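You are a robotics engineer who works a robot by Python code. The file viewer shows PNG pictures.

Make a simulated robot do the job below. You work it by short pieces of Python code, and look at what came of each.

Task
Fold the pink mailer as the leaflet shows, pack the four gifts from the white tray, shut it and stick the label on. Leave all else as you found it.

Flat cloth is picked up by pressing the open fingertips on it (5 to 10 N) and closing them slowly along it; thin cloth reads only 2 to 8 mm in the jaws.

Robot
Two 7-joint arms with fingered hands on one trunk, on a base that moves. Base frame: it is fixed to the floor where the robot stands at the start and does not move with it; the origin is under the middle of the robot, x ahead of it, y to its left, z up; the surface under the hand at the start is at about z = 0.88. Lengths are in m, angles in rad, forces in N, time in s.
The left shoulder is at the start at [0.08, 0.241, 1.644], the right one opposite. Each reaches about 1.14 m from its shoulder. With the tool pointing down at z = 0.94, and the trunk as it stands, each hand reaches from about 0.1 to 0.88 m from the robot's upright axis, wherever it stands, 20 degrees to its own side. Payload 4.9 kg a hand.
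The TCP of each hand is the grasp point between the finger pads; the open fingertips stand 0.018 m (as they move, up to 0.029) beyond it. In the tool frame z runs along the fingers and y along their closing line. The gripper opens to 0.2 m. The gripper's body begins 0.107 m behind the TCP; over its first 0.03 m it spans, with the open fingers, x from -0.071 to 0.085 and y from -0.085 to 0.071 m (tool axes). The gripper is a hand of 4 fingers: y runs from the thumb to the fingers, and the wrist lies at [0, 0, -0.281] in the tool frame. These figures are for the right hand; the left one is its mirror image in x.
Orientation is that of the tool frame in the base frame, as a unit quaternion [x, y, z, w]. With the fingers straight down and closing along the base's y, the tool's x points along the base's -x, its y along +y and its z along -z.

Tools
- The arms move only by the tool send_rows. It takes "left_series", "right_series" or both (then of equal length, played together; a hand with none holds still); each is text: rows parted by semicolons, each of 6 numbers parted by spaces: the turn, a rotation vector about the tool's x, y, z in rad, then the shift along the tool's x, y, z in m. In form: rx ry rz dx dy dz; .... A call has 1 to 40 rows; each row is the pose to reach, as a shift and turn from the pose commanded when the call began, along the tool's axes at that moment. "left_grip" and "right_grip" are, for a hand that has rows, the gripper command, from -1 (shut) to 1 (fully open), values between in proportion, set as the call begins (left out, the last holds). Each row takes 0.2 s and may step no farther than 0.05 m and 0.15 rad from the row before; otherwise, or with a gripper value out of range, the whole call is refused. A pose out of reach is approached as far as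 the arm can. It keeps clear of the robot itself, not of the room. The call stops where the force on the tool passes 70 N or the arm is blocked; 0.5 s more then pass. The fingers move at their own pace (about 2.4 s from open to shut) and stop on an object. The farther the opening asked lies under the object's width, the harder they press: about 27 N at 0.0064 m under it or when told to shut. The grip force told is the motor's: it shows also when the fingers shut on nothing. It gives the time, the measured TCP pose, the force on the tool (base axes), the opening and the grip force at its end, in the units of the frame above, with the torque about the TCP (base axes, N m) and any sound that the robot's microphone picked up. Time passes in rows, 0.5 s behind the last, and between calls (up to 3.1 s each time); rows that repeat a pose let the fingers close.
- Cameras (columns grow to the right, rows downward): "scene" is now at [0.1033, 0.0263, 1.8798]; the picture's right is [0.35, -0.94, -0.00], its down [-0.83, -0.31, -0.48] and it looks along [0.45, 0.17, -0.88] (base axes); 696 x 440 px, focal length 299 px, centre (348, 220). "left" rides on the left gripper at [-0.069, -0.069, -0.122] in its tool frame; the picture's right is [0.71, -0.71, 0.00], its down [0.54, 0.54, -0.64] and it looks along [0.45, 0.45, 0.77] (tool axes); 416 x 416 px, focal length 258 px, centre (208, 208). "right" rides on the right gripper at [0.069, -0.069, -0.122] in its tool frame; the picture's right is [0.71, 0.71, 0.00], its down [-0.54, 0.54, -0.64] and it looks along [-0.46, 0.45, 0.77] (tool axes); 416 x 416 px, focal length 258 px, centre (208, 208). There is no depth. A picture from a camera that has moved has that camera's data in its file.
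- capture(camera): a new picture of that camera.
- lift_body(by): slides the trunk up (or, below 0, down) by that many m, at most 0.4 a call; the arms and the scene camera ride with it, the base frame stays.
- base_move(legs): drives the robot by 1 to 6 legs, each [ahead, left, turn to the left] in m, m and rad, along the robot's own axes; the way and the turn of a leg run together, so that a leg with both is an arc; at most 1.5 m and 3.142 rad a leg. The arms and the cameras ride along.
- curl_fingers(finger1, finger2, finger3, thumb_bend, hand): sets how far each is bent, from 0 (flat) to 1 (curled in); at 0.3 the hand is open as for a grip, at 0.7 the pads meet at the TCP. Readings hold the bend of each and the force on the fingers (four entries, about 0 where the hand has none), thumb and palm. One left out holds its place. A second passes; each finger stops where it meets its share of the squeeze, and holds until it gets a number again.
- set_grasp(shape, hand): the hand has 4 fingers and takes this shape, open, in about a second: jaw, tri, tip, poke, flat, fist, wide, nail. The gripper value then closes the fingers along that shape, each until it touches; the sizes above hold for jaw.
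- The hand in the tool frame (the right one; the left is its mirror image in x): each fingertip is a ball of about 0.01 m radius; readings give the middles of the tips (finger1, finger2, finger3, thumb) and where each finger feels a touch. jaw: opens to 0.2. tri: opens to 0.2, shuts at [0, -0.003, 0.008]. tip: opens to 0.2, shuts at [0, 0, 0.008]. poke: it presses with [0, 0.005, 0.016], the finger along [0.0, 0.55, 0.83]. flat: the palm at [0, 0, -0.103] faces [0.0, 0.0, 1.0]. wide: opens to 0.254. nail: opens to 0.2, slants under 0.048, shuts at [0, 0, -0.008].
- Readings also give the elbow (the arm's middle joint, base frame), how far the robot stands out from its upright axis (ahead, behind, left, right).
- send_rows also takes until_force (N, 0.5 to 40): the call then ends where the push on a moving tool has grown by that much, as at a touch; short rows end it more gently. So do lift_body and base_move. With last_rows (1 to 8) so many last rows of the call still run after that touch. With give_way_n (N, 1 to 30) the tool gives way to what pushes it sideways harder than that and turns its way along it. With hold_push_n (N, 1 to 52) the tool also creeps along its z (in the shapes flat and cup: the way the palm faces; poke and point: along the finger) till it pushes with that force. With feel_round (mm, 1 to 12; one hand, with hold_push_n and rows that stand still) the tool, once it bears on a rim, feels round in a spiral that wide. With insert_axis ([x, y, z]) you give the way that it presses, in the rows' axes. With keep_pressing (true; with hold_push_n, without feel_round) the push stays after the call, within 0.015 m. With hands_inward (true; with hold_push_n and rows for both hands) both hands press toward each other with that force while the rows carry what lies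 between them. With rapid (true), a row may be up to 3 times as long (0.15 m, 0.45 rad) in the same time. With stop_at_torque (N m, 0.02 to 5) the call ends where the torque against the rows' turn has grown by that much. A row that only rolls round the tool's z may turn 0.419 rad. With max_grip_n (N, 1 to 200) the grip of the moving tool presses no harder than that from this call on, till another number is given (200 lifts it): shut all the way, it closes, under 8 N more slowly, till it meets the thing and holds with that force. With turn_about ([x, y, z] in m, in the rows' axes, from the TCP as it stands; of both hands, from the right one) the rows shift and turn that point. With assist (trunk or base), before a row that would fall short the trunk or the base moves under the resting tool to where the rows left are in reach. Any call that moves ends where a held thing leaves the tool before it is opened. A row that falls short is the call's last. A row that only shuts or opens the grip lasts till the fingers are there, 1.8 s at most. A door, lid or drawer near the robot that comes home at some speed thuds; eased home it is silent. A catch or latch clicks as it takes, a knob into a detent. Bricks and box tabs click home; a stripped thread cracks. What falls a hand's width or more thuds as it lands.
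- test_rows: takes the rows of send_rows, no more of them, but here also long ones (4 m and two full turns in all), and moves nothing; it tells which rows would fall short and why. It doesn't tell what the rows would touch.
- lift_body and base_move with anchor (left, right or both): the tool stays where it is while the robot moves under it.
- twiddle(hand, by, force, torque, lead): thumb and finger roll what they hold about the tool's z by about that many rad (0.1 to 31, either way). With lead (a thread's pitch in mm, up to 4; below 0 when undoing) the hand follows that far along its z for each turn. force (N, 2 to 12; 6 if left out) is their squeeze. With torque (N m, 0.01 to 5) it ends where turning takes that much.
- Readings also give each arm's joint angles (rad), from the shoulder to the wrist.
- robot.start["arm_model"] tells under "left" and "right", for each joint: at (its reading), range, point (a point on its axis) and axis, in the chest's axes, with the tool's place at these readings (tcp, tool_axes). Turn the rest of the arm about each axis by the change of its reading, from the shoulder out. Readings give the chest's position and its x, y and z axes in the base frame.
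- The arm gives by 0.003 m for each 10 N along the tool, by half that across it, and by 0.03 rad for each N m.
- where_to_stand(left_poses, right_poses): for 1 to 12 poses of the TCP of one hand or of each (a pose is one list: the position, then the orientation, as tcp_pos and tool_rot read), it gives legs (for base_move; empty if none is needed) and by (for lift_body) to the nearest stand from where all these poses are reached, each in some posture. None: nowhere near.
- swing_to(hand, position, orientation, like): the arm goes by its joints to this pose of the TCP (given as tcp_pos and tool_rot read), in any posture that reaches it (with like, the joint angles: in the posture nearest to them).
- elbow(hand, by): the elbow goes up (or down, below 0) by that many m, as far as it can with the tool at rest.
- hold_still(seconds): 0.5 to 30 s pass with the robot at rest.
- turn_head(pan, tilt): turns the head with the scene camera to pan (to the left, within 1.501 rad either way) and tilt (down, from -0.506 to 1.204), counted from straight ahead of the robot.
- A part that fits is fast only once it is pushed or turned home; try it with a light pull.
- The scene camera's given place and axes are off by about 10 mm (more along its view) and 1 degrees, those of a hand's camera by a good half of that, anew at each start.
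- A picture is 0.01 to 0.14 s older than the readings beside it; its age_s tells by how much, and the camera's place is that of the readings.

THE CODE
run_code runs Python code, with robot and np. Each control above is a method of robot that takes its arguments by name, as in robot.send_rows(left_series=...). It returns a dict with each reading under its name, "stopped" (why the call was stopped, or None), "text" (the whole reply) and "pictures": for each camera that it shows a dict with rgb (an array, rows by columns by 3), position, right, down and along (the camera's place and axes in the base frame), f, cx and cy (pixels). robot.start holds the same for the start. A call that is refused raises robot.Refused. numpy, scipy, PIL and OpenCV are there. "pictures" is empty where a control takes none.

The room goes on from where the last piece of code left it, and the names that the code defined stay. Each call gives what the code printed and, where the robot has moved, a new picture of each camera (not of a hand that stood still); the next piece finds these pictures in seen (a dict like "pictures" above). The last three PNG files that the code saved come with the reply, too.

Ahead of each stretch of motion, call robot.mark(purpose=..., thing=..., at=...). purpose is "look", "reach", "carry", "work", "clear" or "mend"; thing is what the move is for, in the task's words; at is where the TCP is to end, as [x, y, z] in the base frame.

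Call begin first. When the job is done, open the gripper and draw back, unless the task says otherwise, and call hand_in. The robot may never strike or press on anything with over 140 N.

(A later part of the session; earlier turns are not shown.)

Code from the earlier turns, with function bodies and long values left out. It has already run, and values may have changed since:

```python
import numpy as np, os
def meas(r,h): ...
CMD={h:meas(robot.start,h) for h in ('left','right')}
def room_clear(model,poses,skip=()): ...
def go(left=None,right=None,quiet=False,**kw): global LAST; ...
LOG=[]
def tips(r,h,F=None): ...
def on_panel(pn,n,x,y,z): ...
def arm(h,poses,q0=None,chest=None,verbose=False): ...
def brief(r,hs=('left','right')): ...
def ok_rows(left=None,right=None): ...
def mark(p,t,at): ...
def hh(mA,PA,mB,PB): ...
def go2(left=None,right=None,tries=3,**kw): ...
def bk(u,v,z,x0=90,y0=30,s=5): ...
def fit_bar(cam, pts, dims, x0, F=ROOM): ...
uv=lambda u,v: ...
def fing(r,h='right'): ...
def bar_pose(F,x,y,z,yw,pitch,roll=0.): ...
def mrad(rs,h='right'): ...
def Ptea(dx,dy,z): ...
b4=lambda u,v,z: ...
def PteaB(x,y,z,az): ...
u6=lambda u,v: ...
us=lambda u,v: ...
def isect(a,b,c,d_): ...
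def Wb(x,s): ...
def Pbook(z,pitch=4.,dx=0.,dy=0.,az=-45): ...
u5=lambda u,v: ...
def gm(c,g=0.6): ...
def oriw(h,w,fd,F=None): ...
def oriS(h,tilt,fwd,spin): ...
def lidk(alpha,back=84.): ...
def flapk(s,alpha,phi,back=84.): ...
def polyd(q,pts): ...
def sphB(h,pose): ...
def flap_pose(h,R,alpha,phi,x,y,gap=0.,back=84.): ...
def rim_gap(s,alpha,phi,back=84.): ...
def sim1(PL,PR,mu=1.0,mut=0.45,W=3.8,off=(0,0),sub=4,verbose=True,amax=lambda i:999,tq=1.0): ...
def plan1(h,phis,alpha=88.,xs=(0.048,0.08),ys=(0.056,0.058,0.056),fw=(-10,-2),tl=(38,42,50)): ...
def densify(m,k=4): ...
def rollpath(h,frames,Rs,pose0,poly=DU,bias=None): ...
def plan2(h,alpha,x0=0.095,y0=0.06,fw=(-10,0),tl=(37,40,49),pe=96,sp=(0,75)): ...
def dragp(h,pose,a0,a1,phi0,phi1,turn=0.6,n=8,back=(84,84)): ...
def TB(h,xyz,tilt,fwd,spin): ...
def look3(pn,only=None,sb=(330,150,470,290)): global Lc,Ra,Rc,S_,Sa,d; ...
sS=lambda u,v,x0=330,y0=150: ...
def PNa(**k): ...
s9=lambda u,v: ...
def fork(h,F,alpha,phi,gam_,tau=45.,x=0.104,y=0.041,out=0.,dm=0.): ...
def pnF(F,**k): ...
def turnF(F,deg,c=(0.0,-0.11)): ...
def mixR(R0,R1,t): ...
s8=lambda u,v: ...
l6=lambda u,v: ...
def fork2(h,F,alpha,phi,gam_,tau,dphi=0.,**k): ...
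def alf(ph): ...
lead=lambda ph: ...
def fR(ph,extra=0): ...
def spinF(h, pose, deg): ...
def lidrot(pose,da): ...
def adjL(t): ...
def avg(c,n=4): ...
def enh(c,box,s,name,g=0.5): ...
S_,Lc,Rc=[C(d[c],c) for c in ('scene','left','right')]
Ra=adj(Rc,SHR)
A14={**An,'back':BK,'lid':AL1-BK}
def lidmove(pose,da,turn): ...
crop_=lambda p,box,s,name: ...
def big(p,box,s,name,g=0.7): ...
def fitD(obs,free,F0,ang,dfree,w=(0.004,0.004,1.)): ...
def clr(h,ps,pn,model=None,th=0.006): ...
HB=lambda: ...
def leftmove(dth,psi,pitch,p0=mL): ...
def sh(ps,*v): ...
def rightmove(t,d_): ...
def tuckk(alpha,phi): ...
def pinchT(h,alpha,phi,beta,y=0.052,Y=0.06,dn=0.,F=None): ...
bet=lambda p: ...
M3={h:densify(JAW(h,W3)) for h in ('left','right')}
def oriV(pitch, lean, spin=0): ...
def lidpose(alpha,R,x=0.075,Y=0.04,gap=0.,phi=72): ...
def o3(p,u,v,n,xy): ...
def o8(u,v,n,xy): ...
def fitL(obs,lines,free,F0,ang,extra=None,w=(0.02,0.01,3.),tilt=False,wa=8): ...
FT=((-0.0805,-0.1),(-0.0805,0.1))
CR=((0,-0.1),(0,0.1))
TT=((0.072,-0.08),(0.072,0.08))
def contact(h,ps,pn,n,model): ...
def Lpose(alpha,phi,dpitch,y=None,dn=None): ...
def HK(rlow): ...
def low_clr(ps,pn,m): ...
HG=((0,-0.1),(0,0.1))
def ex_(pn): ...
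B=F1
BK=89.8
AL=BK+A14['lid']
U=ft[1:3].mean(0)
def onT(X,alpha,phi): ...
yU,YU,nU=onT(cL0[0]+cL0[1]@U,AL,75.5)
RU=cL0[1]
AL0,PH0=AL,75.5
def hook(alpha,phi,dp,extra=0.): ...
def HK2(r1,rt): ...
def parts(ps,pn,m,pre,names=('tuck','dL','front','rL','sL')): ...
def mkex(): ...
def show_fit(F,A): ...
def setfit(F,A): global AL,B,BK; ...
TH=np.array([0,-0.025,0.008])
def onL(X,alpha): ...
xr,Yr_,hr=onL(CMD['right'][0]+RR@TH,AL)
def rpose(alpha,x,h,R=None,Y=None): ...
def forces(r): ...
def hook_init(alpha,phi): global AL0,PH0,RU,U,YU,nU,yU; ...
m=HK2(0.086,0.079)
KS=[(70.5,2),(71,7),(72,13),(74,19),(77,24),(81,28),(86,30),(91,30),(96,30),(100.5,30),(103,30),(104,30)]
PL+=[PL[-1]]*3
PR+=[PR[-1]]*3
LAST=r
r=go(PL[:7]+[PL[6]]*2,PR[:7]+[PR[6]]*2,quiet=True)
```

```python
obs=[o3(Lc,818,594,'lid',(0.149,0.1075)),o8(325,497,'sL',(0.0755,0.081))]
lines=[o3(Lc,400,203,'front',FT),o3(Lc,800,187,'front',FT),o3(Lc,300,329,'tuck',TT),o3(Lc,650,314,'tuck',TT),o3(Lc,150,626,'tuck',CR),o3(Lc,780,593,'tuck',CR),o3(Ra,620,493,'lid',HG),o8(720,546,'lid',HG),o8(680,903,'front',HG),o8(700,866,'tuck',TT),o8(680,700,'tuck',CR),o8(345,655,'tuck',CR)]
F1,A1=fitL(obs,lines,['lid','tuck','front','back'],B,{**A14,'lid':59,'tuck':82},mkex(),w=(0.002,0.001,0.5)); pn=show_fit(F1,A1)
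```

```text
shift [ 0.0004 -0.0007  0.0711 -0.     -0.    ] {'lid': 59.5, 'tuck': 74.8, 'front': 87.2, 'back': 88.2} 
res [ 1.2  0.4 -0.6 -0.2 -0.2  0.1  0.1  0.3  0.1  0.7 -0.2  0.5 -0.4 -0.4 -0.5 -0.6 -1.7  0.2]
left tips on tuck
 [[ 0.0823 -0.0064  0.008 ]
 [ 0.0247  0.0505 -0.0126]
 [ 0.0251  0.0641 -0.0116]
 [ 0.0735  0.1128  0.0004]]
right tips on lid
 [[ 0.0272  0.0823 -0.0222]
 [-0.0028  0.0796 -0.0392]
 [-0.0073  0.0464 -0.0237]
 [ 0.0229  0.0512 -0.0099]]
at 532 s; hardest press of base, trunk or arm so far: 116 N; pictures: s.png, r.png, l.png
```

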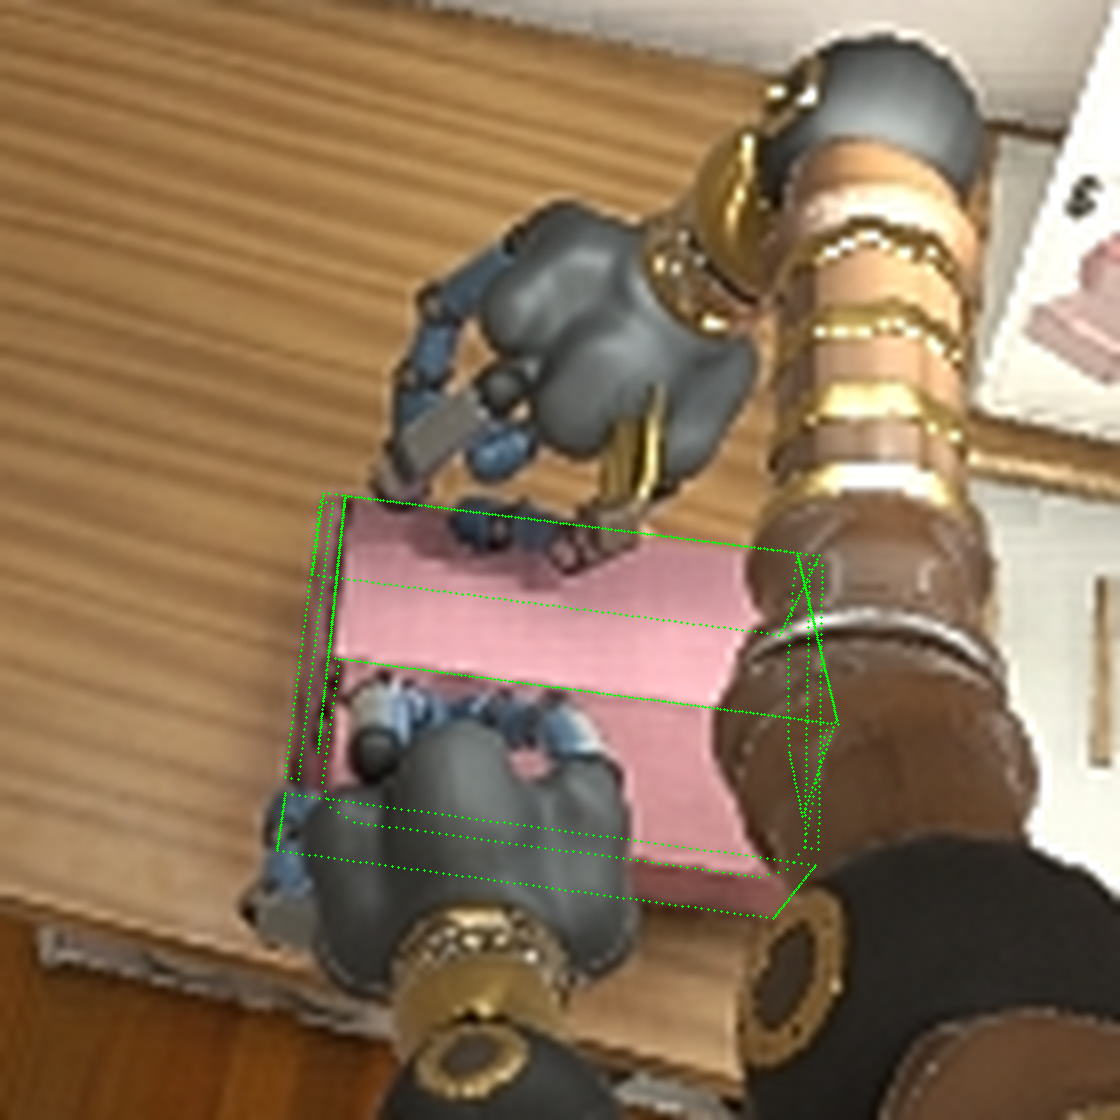

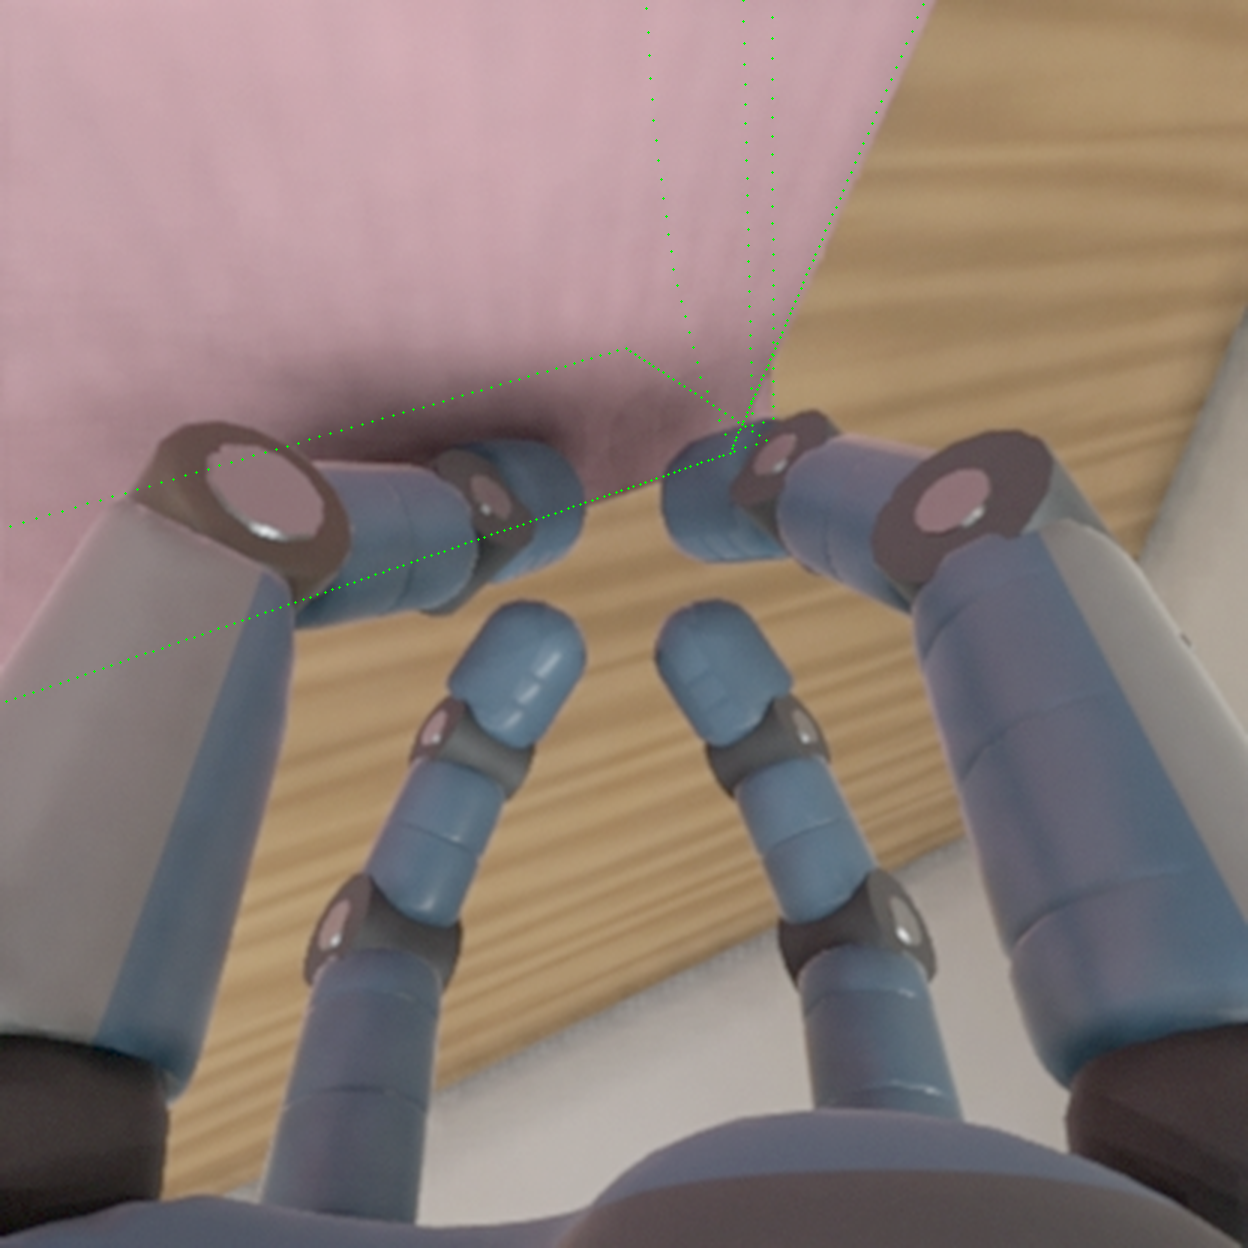

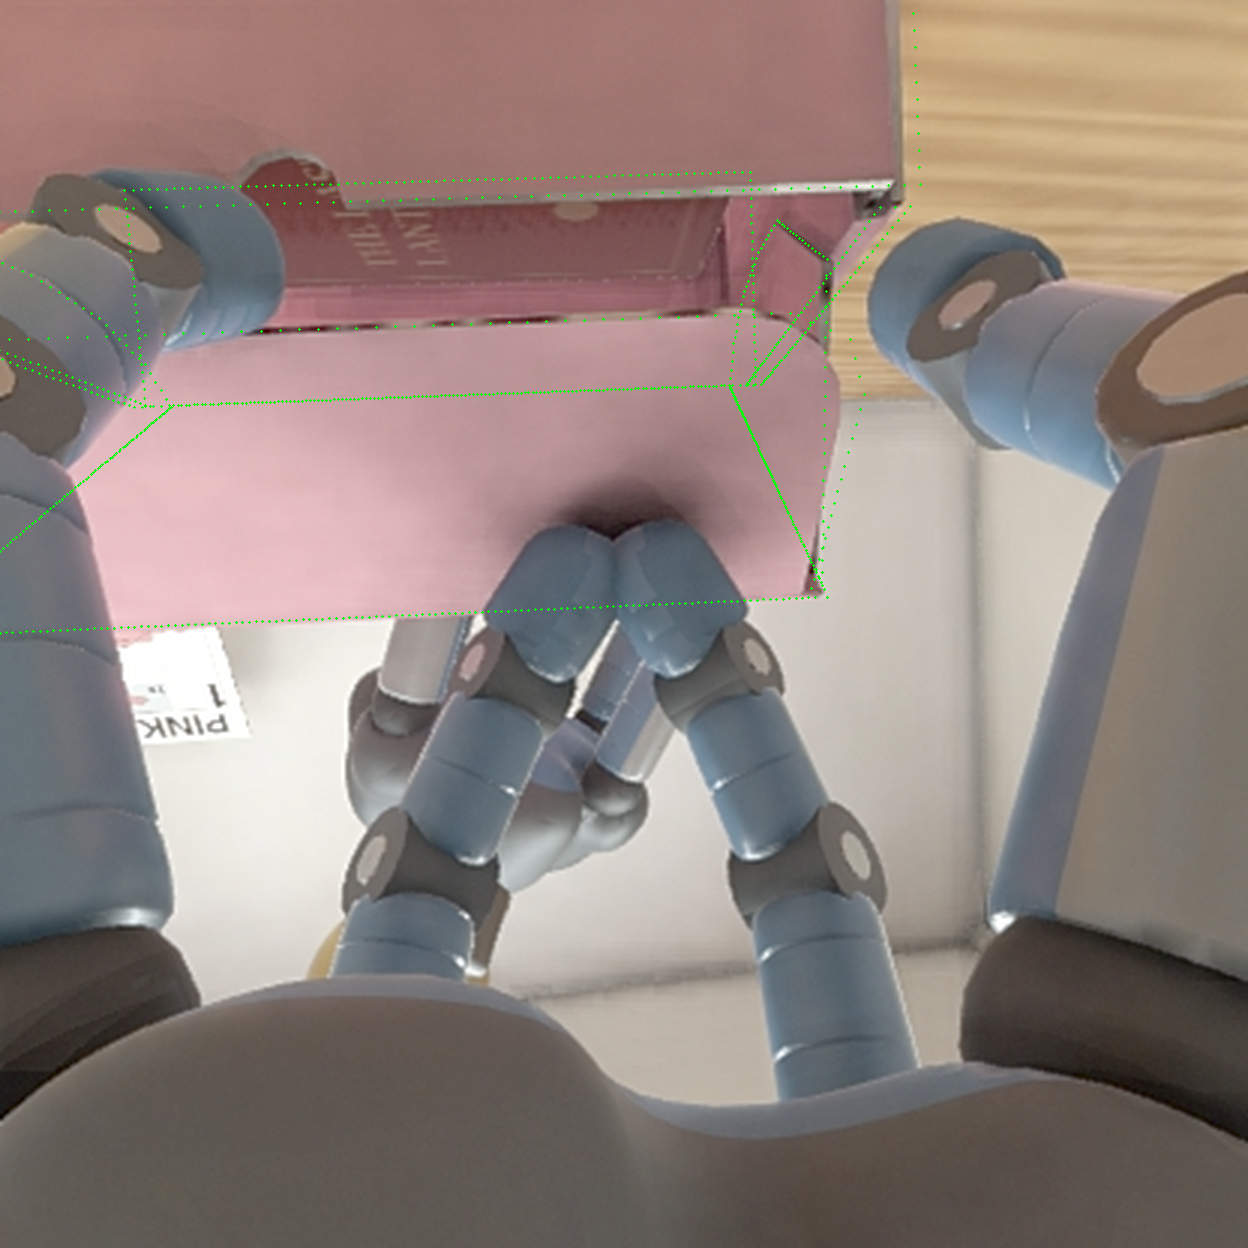

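```python
A1['tuck']=76.; A1['front']=86.; setfit(F1,A1); hook_init(AL,76.)
KS=[77.5,80.5,84,88,92,95,96]
PL=[hook(AL-0.5*min(1,(p-76)/8),p,0,extra=0.0025*(p-76)/20)[0] for p in KS]; PL+=[PL[-1]]*2
m=HK2(0.09,0.078)
print([ (parts(ps,PNa(tuck=p),m,'f1',('front',)),parts(ps,PNa(tuck=p),m,'th')) for ps,p in zip(PL,KS)][::2],hh(m,PL,M3['right'],[CMD['right']]))
assert ok_rows(PL)
mark('work','tuck flap of the pink mailer',PL[-1][0])
r=go(PL,None,quiet=True); brief(r); forces(r); print(r['left_fingertips'],r.get('left_touch')); LOG.append(r); look3(PNa(tuck=95),None)
```

```text
measured 0.0247 -0.0126 cmd 0.0232 0.0568 -0.0091 pitch 35.9
[((0.0122, 'front'), (0.0028, 'tuck')), ((0.0092, 'front'), (0.003, 'tuck')), ((0.0054, 'front'), (0.0052, 'tuck')), ((0.0037, 'front'), (0.0068, 'tuck'))] (0.041, 'f2m', 'cam', 4)
t 534.2 stopped None
  left [0.5431, 0.0506, 1.0333] F [-9.8, -2.6, 3.5] ff [0.0, 0.0, 0.0, 0.0, 0.1, 0.0] w 0.105 q [-0.016, -0.278, -0.583, 1.696, -1.014, -0.956, 0.375] elb [-0.0089, 0.2172, 1.2844]
  right [0.6869, 0.0863, 0.9939] F [5.4, 2.0, 5.6] ff [0.1, 0.0, 0.1, 0.0, 8.0, 0.1] w 0.0298 q [-0.576, 0.604, 0.581, 0.815, 0.129, -1.421, -0.82] elb [0.3278, -0.1051, 1.3803]
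right normal 7.6 along -2.0 in B [5.7 0.4 5.4] left in B [-10.3   0.7   4.2]
[[-0.0901, -0.0004, 0.008], [-0.0074, 0.0, 0.0011], [0.0009, -0.0106, 0.0018], [-0.0002, -0.0784, 0.0085]] None
at 534 s; hardest press of base, trunk or arm so far: 116 N; pictures: scene, left, s.png, r.png, l.png
```

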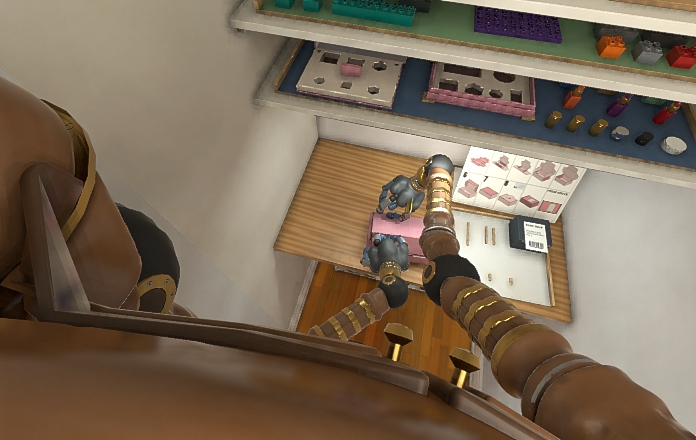

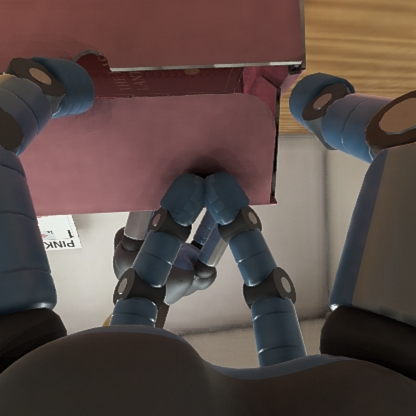

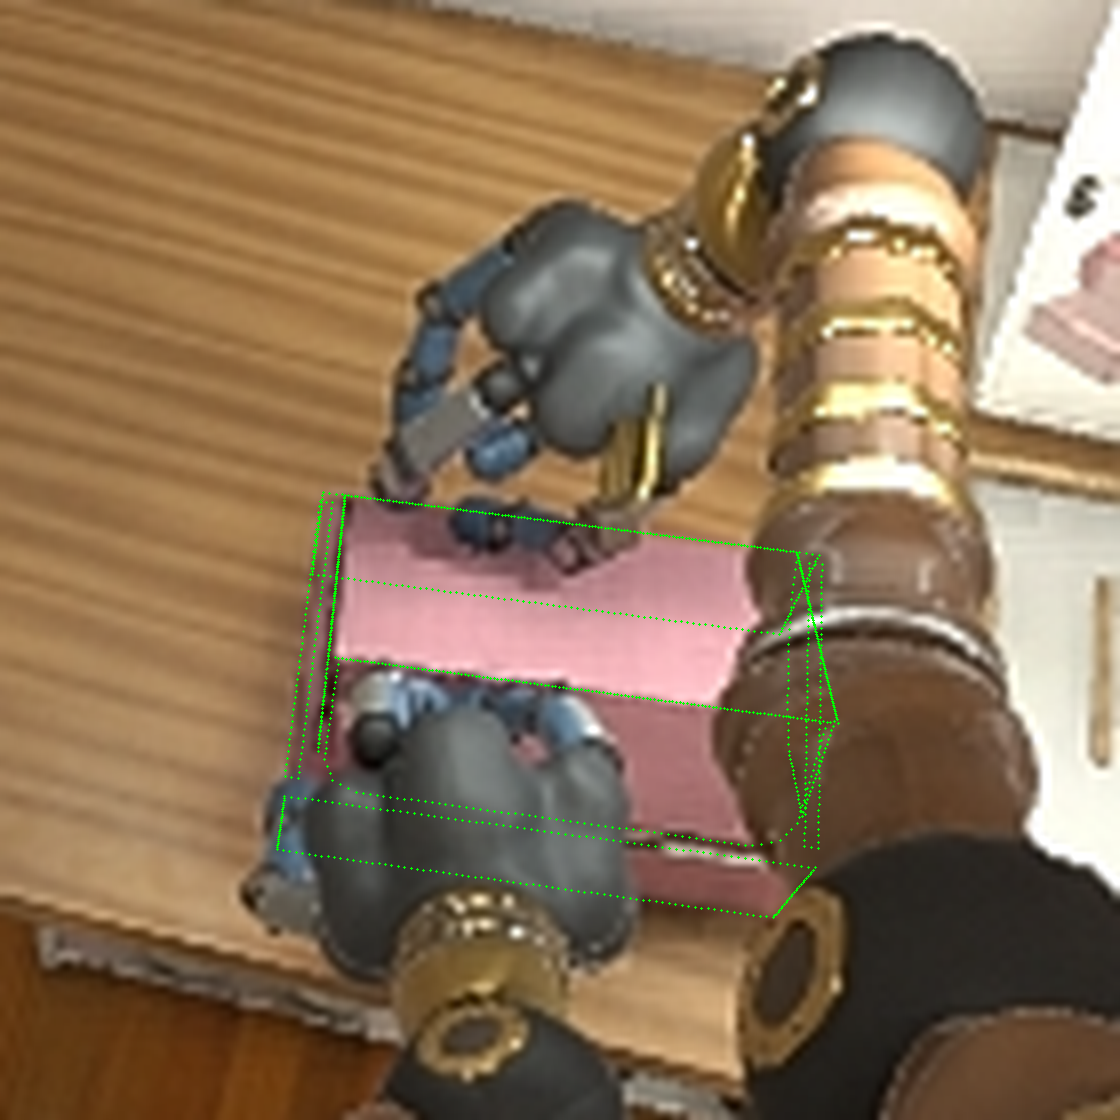

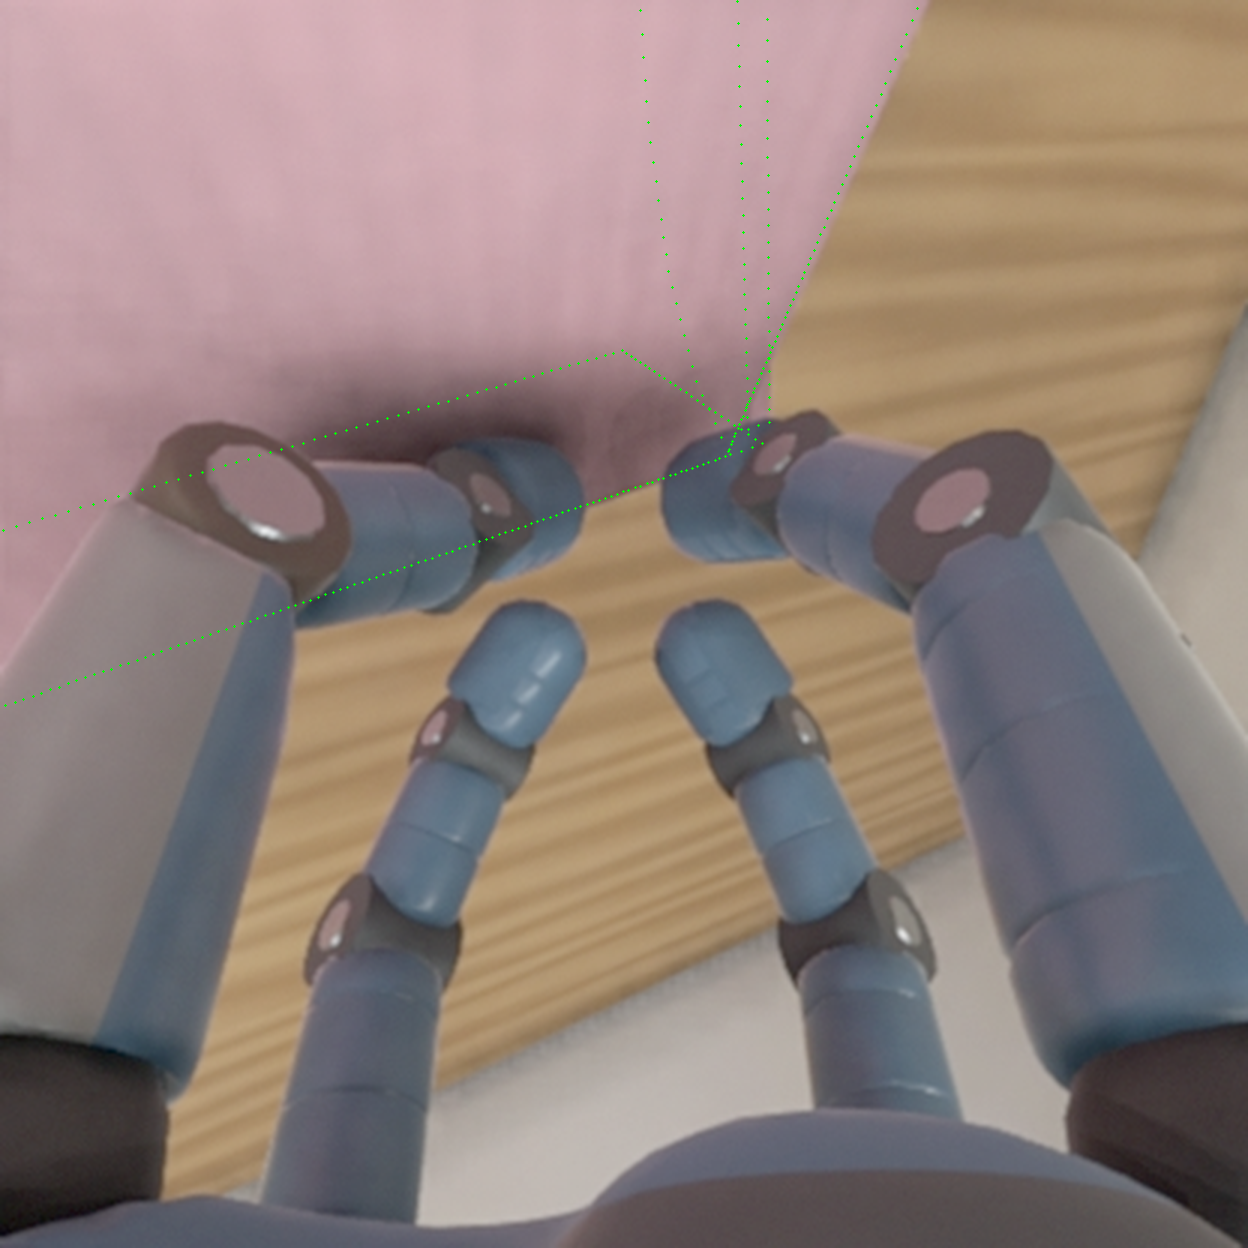

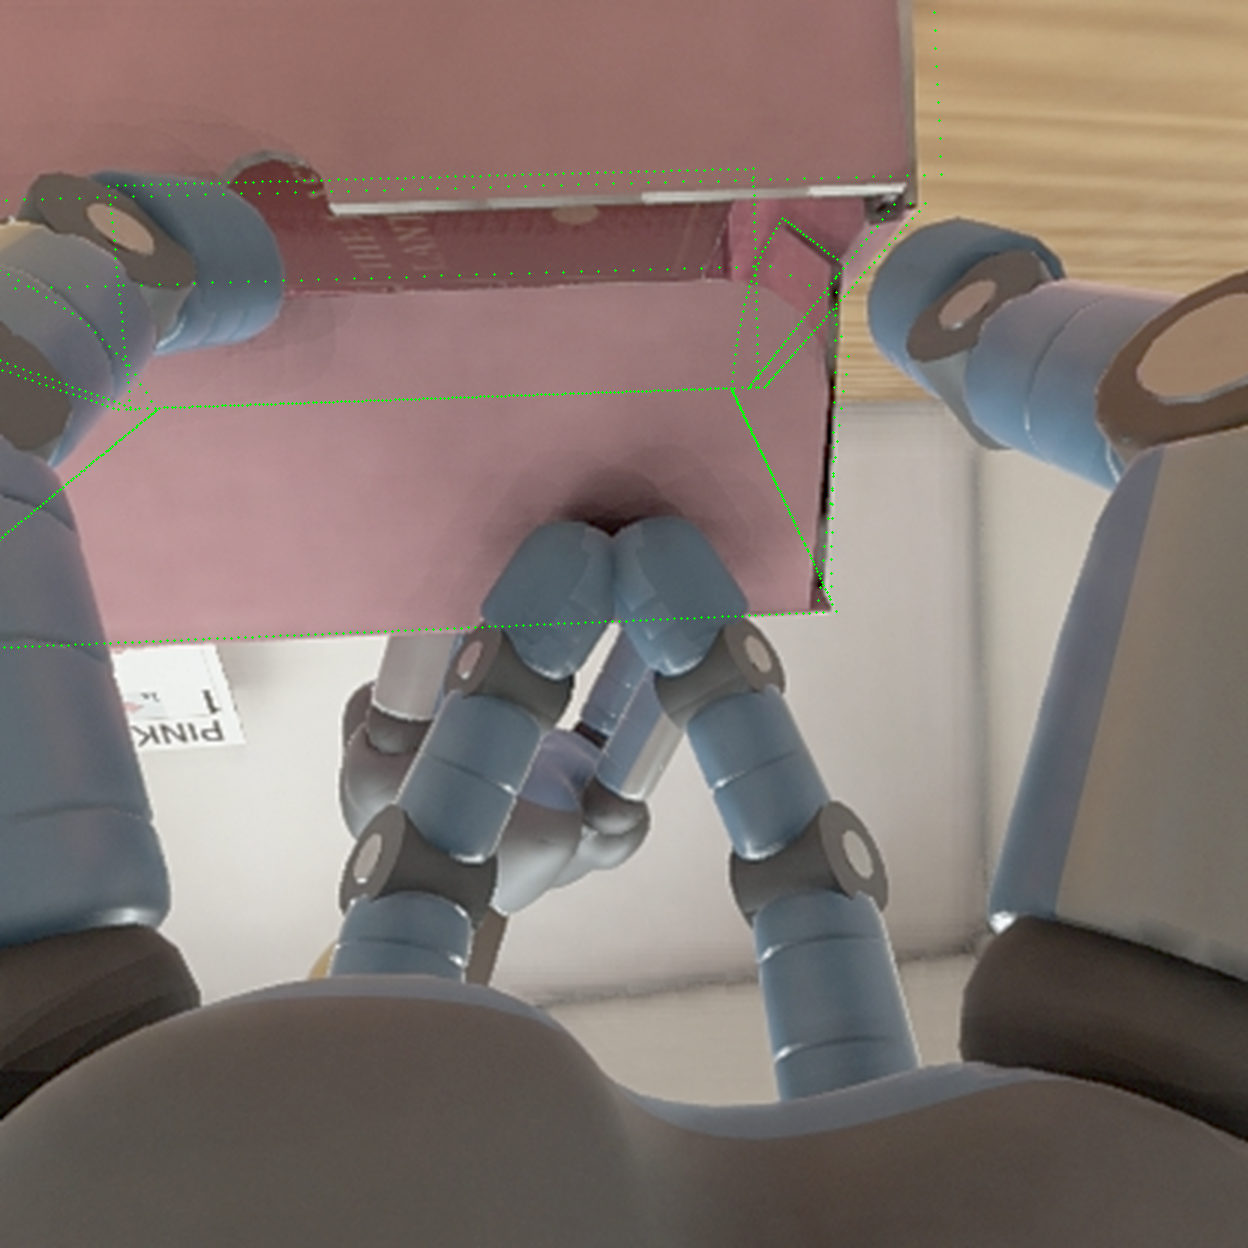

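```python
print({k:v for k,v in LAST.items() if k not in ('pictures','text')})
print(FT,CR,TT,HG)
pn=PNa(tuck=93.)
look3(pn)
forces(LAST)
print('left tips on tuck',[onT(x,AL,93).round(4) for x in tips(LAST,'left')])
print('left tips in B',[B.b(x).round(4) for x in tips(LAST,'left')])
print('right tips on lid',[onL(x,AL).round(4) for x in tips(LAST,'right')])
print(B.c,B.deg)
```

```text
{'stopped': None, 'time': 534.2, 'left_tcp_pos': [0.5431, 0.0506, 1.0333], 'left_tool_rot': [0.779, 0.434, 0.441, 0.102], 'left_force': [-9.8, -2.6, 3.5], 'left_mean force': [-10.23, -1.55, 4.21], 'left_moment': [0.0, 0.08, 0.03], 'left_grip_width': 0.105, 'left_grip_force': 0.1, 'left_shape': 'fingers', 'left_bend': [0.38, 0.74, 0.74, 0.43], 'left_finger forces': [0.0, 0.0, 0.0, 0.0, 0.1, 0.0], 'left_fingertips': [[-0.0901, -0.0004, 0.008], [-0.0074, 0.0, 0.0011], [0.0009, -0.0106, 0.0018], [-0.0002, -0.0784, 0.0085]], 'left_joint angles': [-0.016, -0.278, -0.583, 1.696, -1.014, -0.956, 0.375], 'left_elbow': [-0.0089, 0.2172, 1.2844], 'right_tcp_pos': [0.6869, 0.0863, 0.9939], 'right_tool_rot': [0.326, 0.919, 0.183, -0.129], 'right_force': [5.4, 2.0, 5.6], 'right_mean force': [5.46, 1.67, 5.35], 'right_moment': [-0.01, -0.01, 0.01], 'right_grip_width': 0.0298, 'right_grip_force': 0.0, 'right_shape': 'jaw', 'right_bend': [0.64, 0.64, 0.64, 0.64], 'right_finger forces': [0.1, 0.0, 0.1, 0.0, 8.0, 0.1], 'right_fingertips': [[0.0245, -0.0005, 0.0088], [0.0008, 0.0247, 0.0084], [-0.0253, -0.0014, 0.008], [0.0008, -0.0242, 0.008]], 'right_touch': [None, None, None, [0.0032, -0.0261, 0.0179]], 'right_joint angles': [-0.576, 0.604, 0.581, 0.815, 0.129, -1.421, -0.82], 'right_elbow': [0.3278, -0.1051, 1.3803], "left joints allow a turn about the tool's z of": [3.491, -1.222], 'trunk travel left (down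, up)': [-0.742, 0.098], 'robot x, y, heading': [0.0013, 0.0, -0.001], 'stands out': [0.772, 0.3, 0.321, 0.349], 'chest position': [0.004, -0.0008, 1.7251], 'chest axes': [[1.0, 0.0, -0.0019], [0.0, 1.0, -0.0002], [0.0019, 0.0002, 1.0]], 'head pan, tilt': [0.354, 1.073], 'hardest press of base, trunk or arm so far': '116 N', 'stops so far': '2, the hardest at 78 N'}
((-0.0805, -0.1), (-0.0805, 0.1)) ((0, -0.1), (0, 0.1)) ((0.072, -0.08), (0.072, 0.08)) ((0, -0.1), (0, 0.1))
right normal 7.6 along -2.0 in B [5.7 0.4 5.4] left in B [-10.3   0.7   4.2]
left tips on tuck [array([ 0.0806, -0.0039, -0.0089]), array([ 0.0203,  0.0531, -0.0113]), array([ 0.0217,  0.0665, -0.0114]), array([ 0.0699,  0.1146, -0.0129])]
left tips in B [array([-0.0953, -0.0039,  0.0931]), array([-0.0678,  0.0531,  0.1469]), array([-0.0686,  0.0665,  0.1457]), array([-0.0935,  0.1146,  0.1044])]
right tips on lid [array([0.0276, 0.0822, 0.0226]), array([-0.0025,  0.0795,  0.0395]), array([-0.0069,  0.0463,  0.024 ]), array([0.0237, 0.0519, 0.0088])]
[0.62003366 0.00828039 0.8813    ] 12.682268213373476
at 534 s; hardest press of base, trunk or arm so far: 116 N; pictures: s.png, r.png, l.png
```

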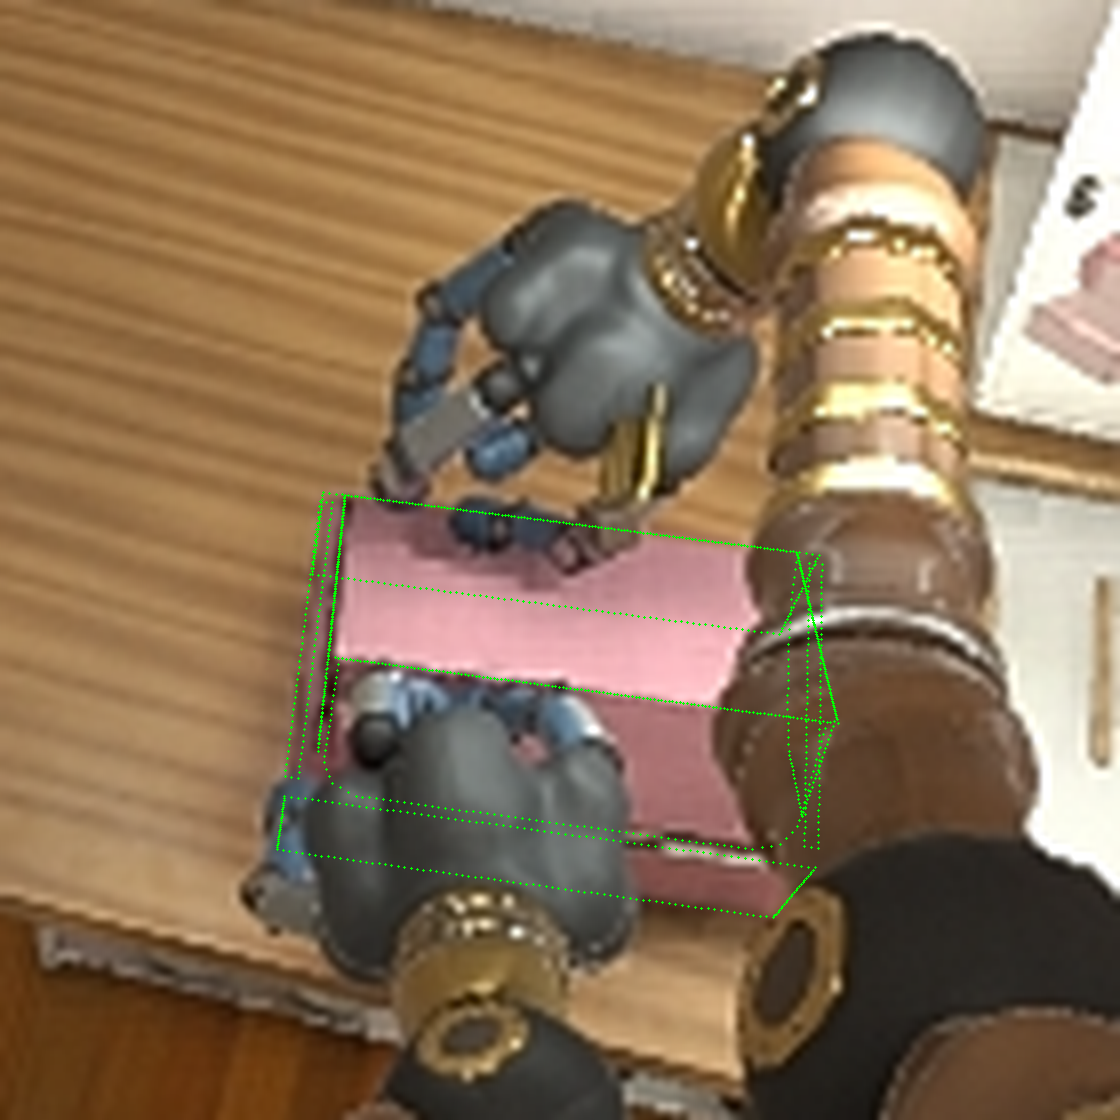

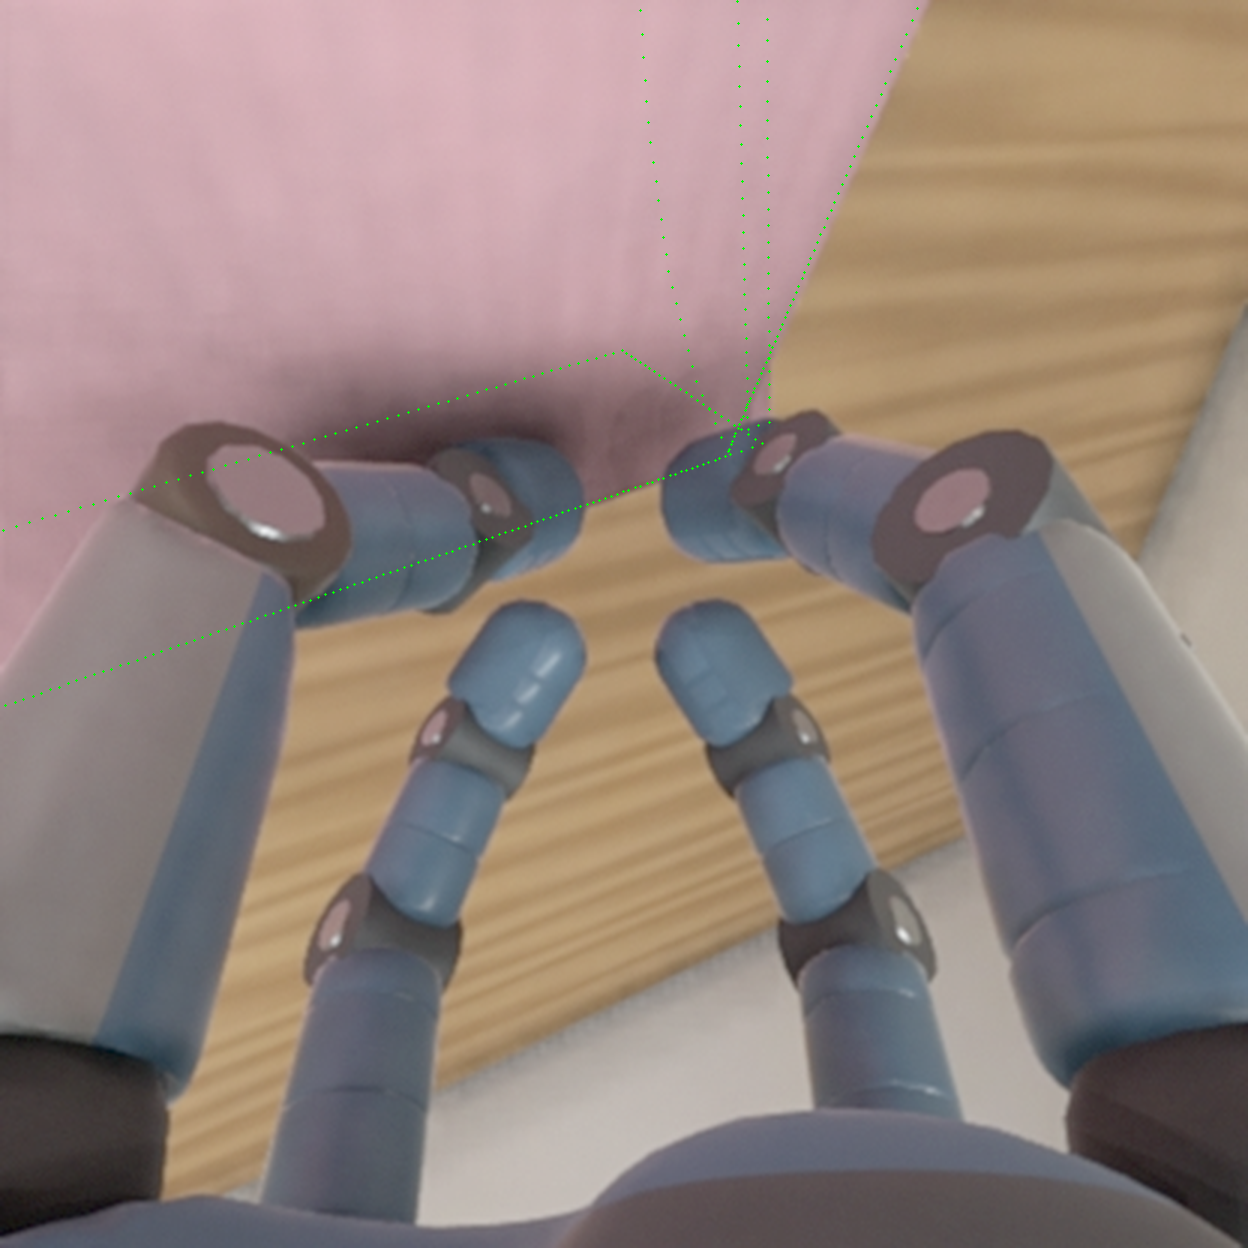

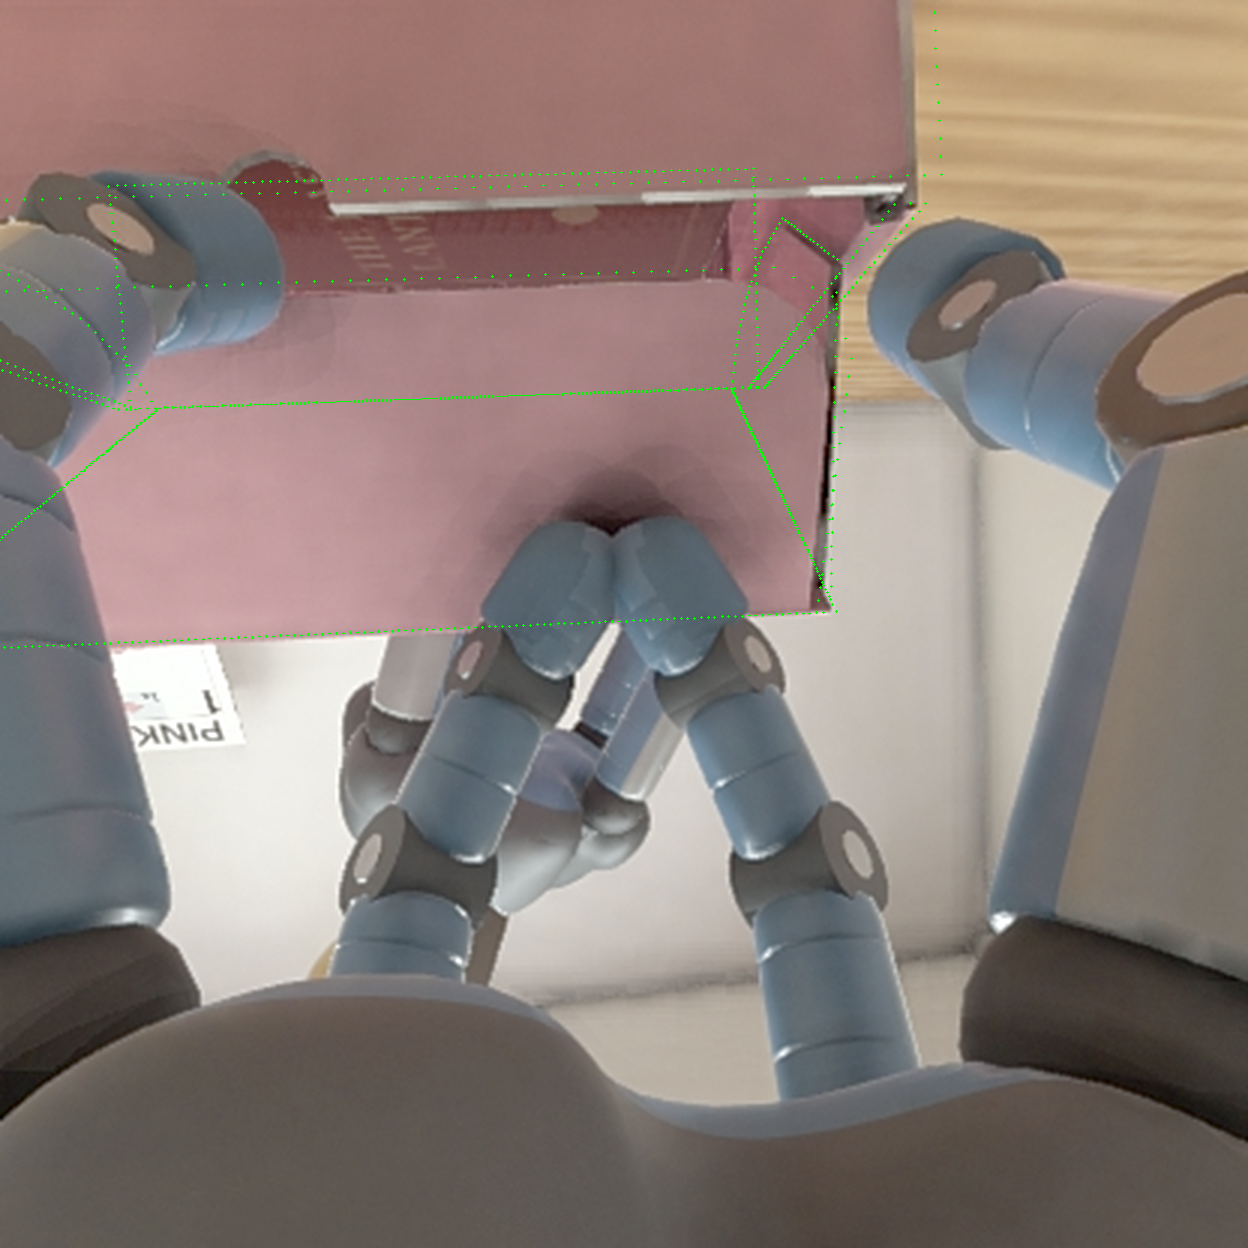

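```python
A14['tuck']=93.
hook_init(AL,93.)
c=CMD['right']; xr,Yrr,hc=onL(c[0]+c[1]@TH,AL); print(xr,Yrr,hc, Yr_)
Hh,u_,n_=lidk(AL)
Rs=[(c[0]+B.R@n_*d_,c[1]) for d_ in (0.002,0.004,0.004,0.004,0.004,0.004,0.004)]
Ls=[CMD['left']]+[hook(AL,p,0,e)[0] for p,e in ((94,0),(97,0.0003),(100,0.0007),(103,0.001))]
Ls+= [Ls[-1]]*2
m=HK2(0.09,0.078)
for p,ps in zip((93,94,97,100,103),Ls):
    pn=PNa(tuck=p); print(p,(B.b(ps[0])).round(4),parts(ps,pn,m,'f1'),parts(ps,pn,m,'th'))
print(arm('left',Ls))
print([B.b(q[0]).round(4) for q in Rs[:2]],B.b(c[0]).round(4))
```

```text
measured 0.021 -0.0114 cmd 0.0201 0.0574 -0.0077 pitch 35.9
0.02471176788905859 0.05071868802811203 0.005077505375453991 0.050091763038047785
93 [-0.0621  0.0559  0.151 ] (-0.0034, 'tuck') (0.0047, 'tuck')
94 [-0.0618  0.0559  0.1509] (-0.0029, 'tuck') (0.0051, 'tuck')
97 [-0.0605  0.0559  0.1503] (-0.0012, 'tuck') (0.0064, 'tuck')
100 [-0.0592  0.0559  0.1499] (0.0007, 'tuck') (0.0077, 'tuck')
103 [-0.058   0.0559  0.1496] (0.0002, 'front') (0.0092, 'tuck')
{'margin': (0.89, 2, 1), 'err': np.float64(0.0), 'wall': np.float64(0.108), 'furn': np.float64(0.293), 'q': array([-0.01, -0.26, -0.58,  1.67, -1.01, -0.95,  0.39])}
[array([0.0787, 0.0611, 0.1087]), array([0.0776, 0.0611, 0.1071])] [0.0798 0.0611 0.1104]
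at 534 s; hardest press of base, trunk or arm so far: 116 N; pictures: none, as the robot has not moved
```

```python
mark('work','tuck flap of the pink mailer',Ls[-1][0])
r=go2(Ls,Rs); print(r['stopped']); forces(r)
print('left tips in B',[B.b(x).round(4) for x in tips(r,'left')])
print('right tips on lid',onL(tips(r,'right')[3],AL).round(4))
look3(PNa(tuck=102.))
```

```text
None
right normal 12.8 along 0.6 in B [ 6.4 -0.5 11.1] left in B [-9.6 -0.2  3.9]
left tips in B [array([-0.0916, -0.0052,  0.0915]), array([-0.0641,  0.05  ,  0.1448]), array([-0.0651,  0.0658,  0.1441]), array([-0.0898,  0.1133,  0.1028])]
right tips on lid [0.0217 0.0524 0.0101]
at 536 s; hardest press of base, trunk or arm so far: 116 N; pictures: scene, left, s.png, r.png, l.png
```

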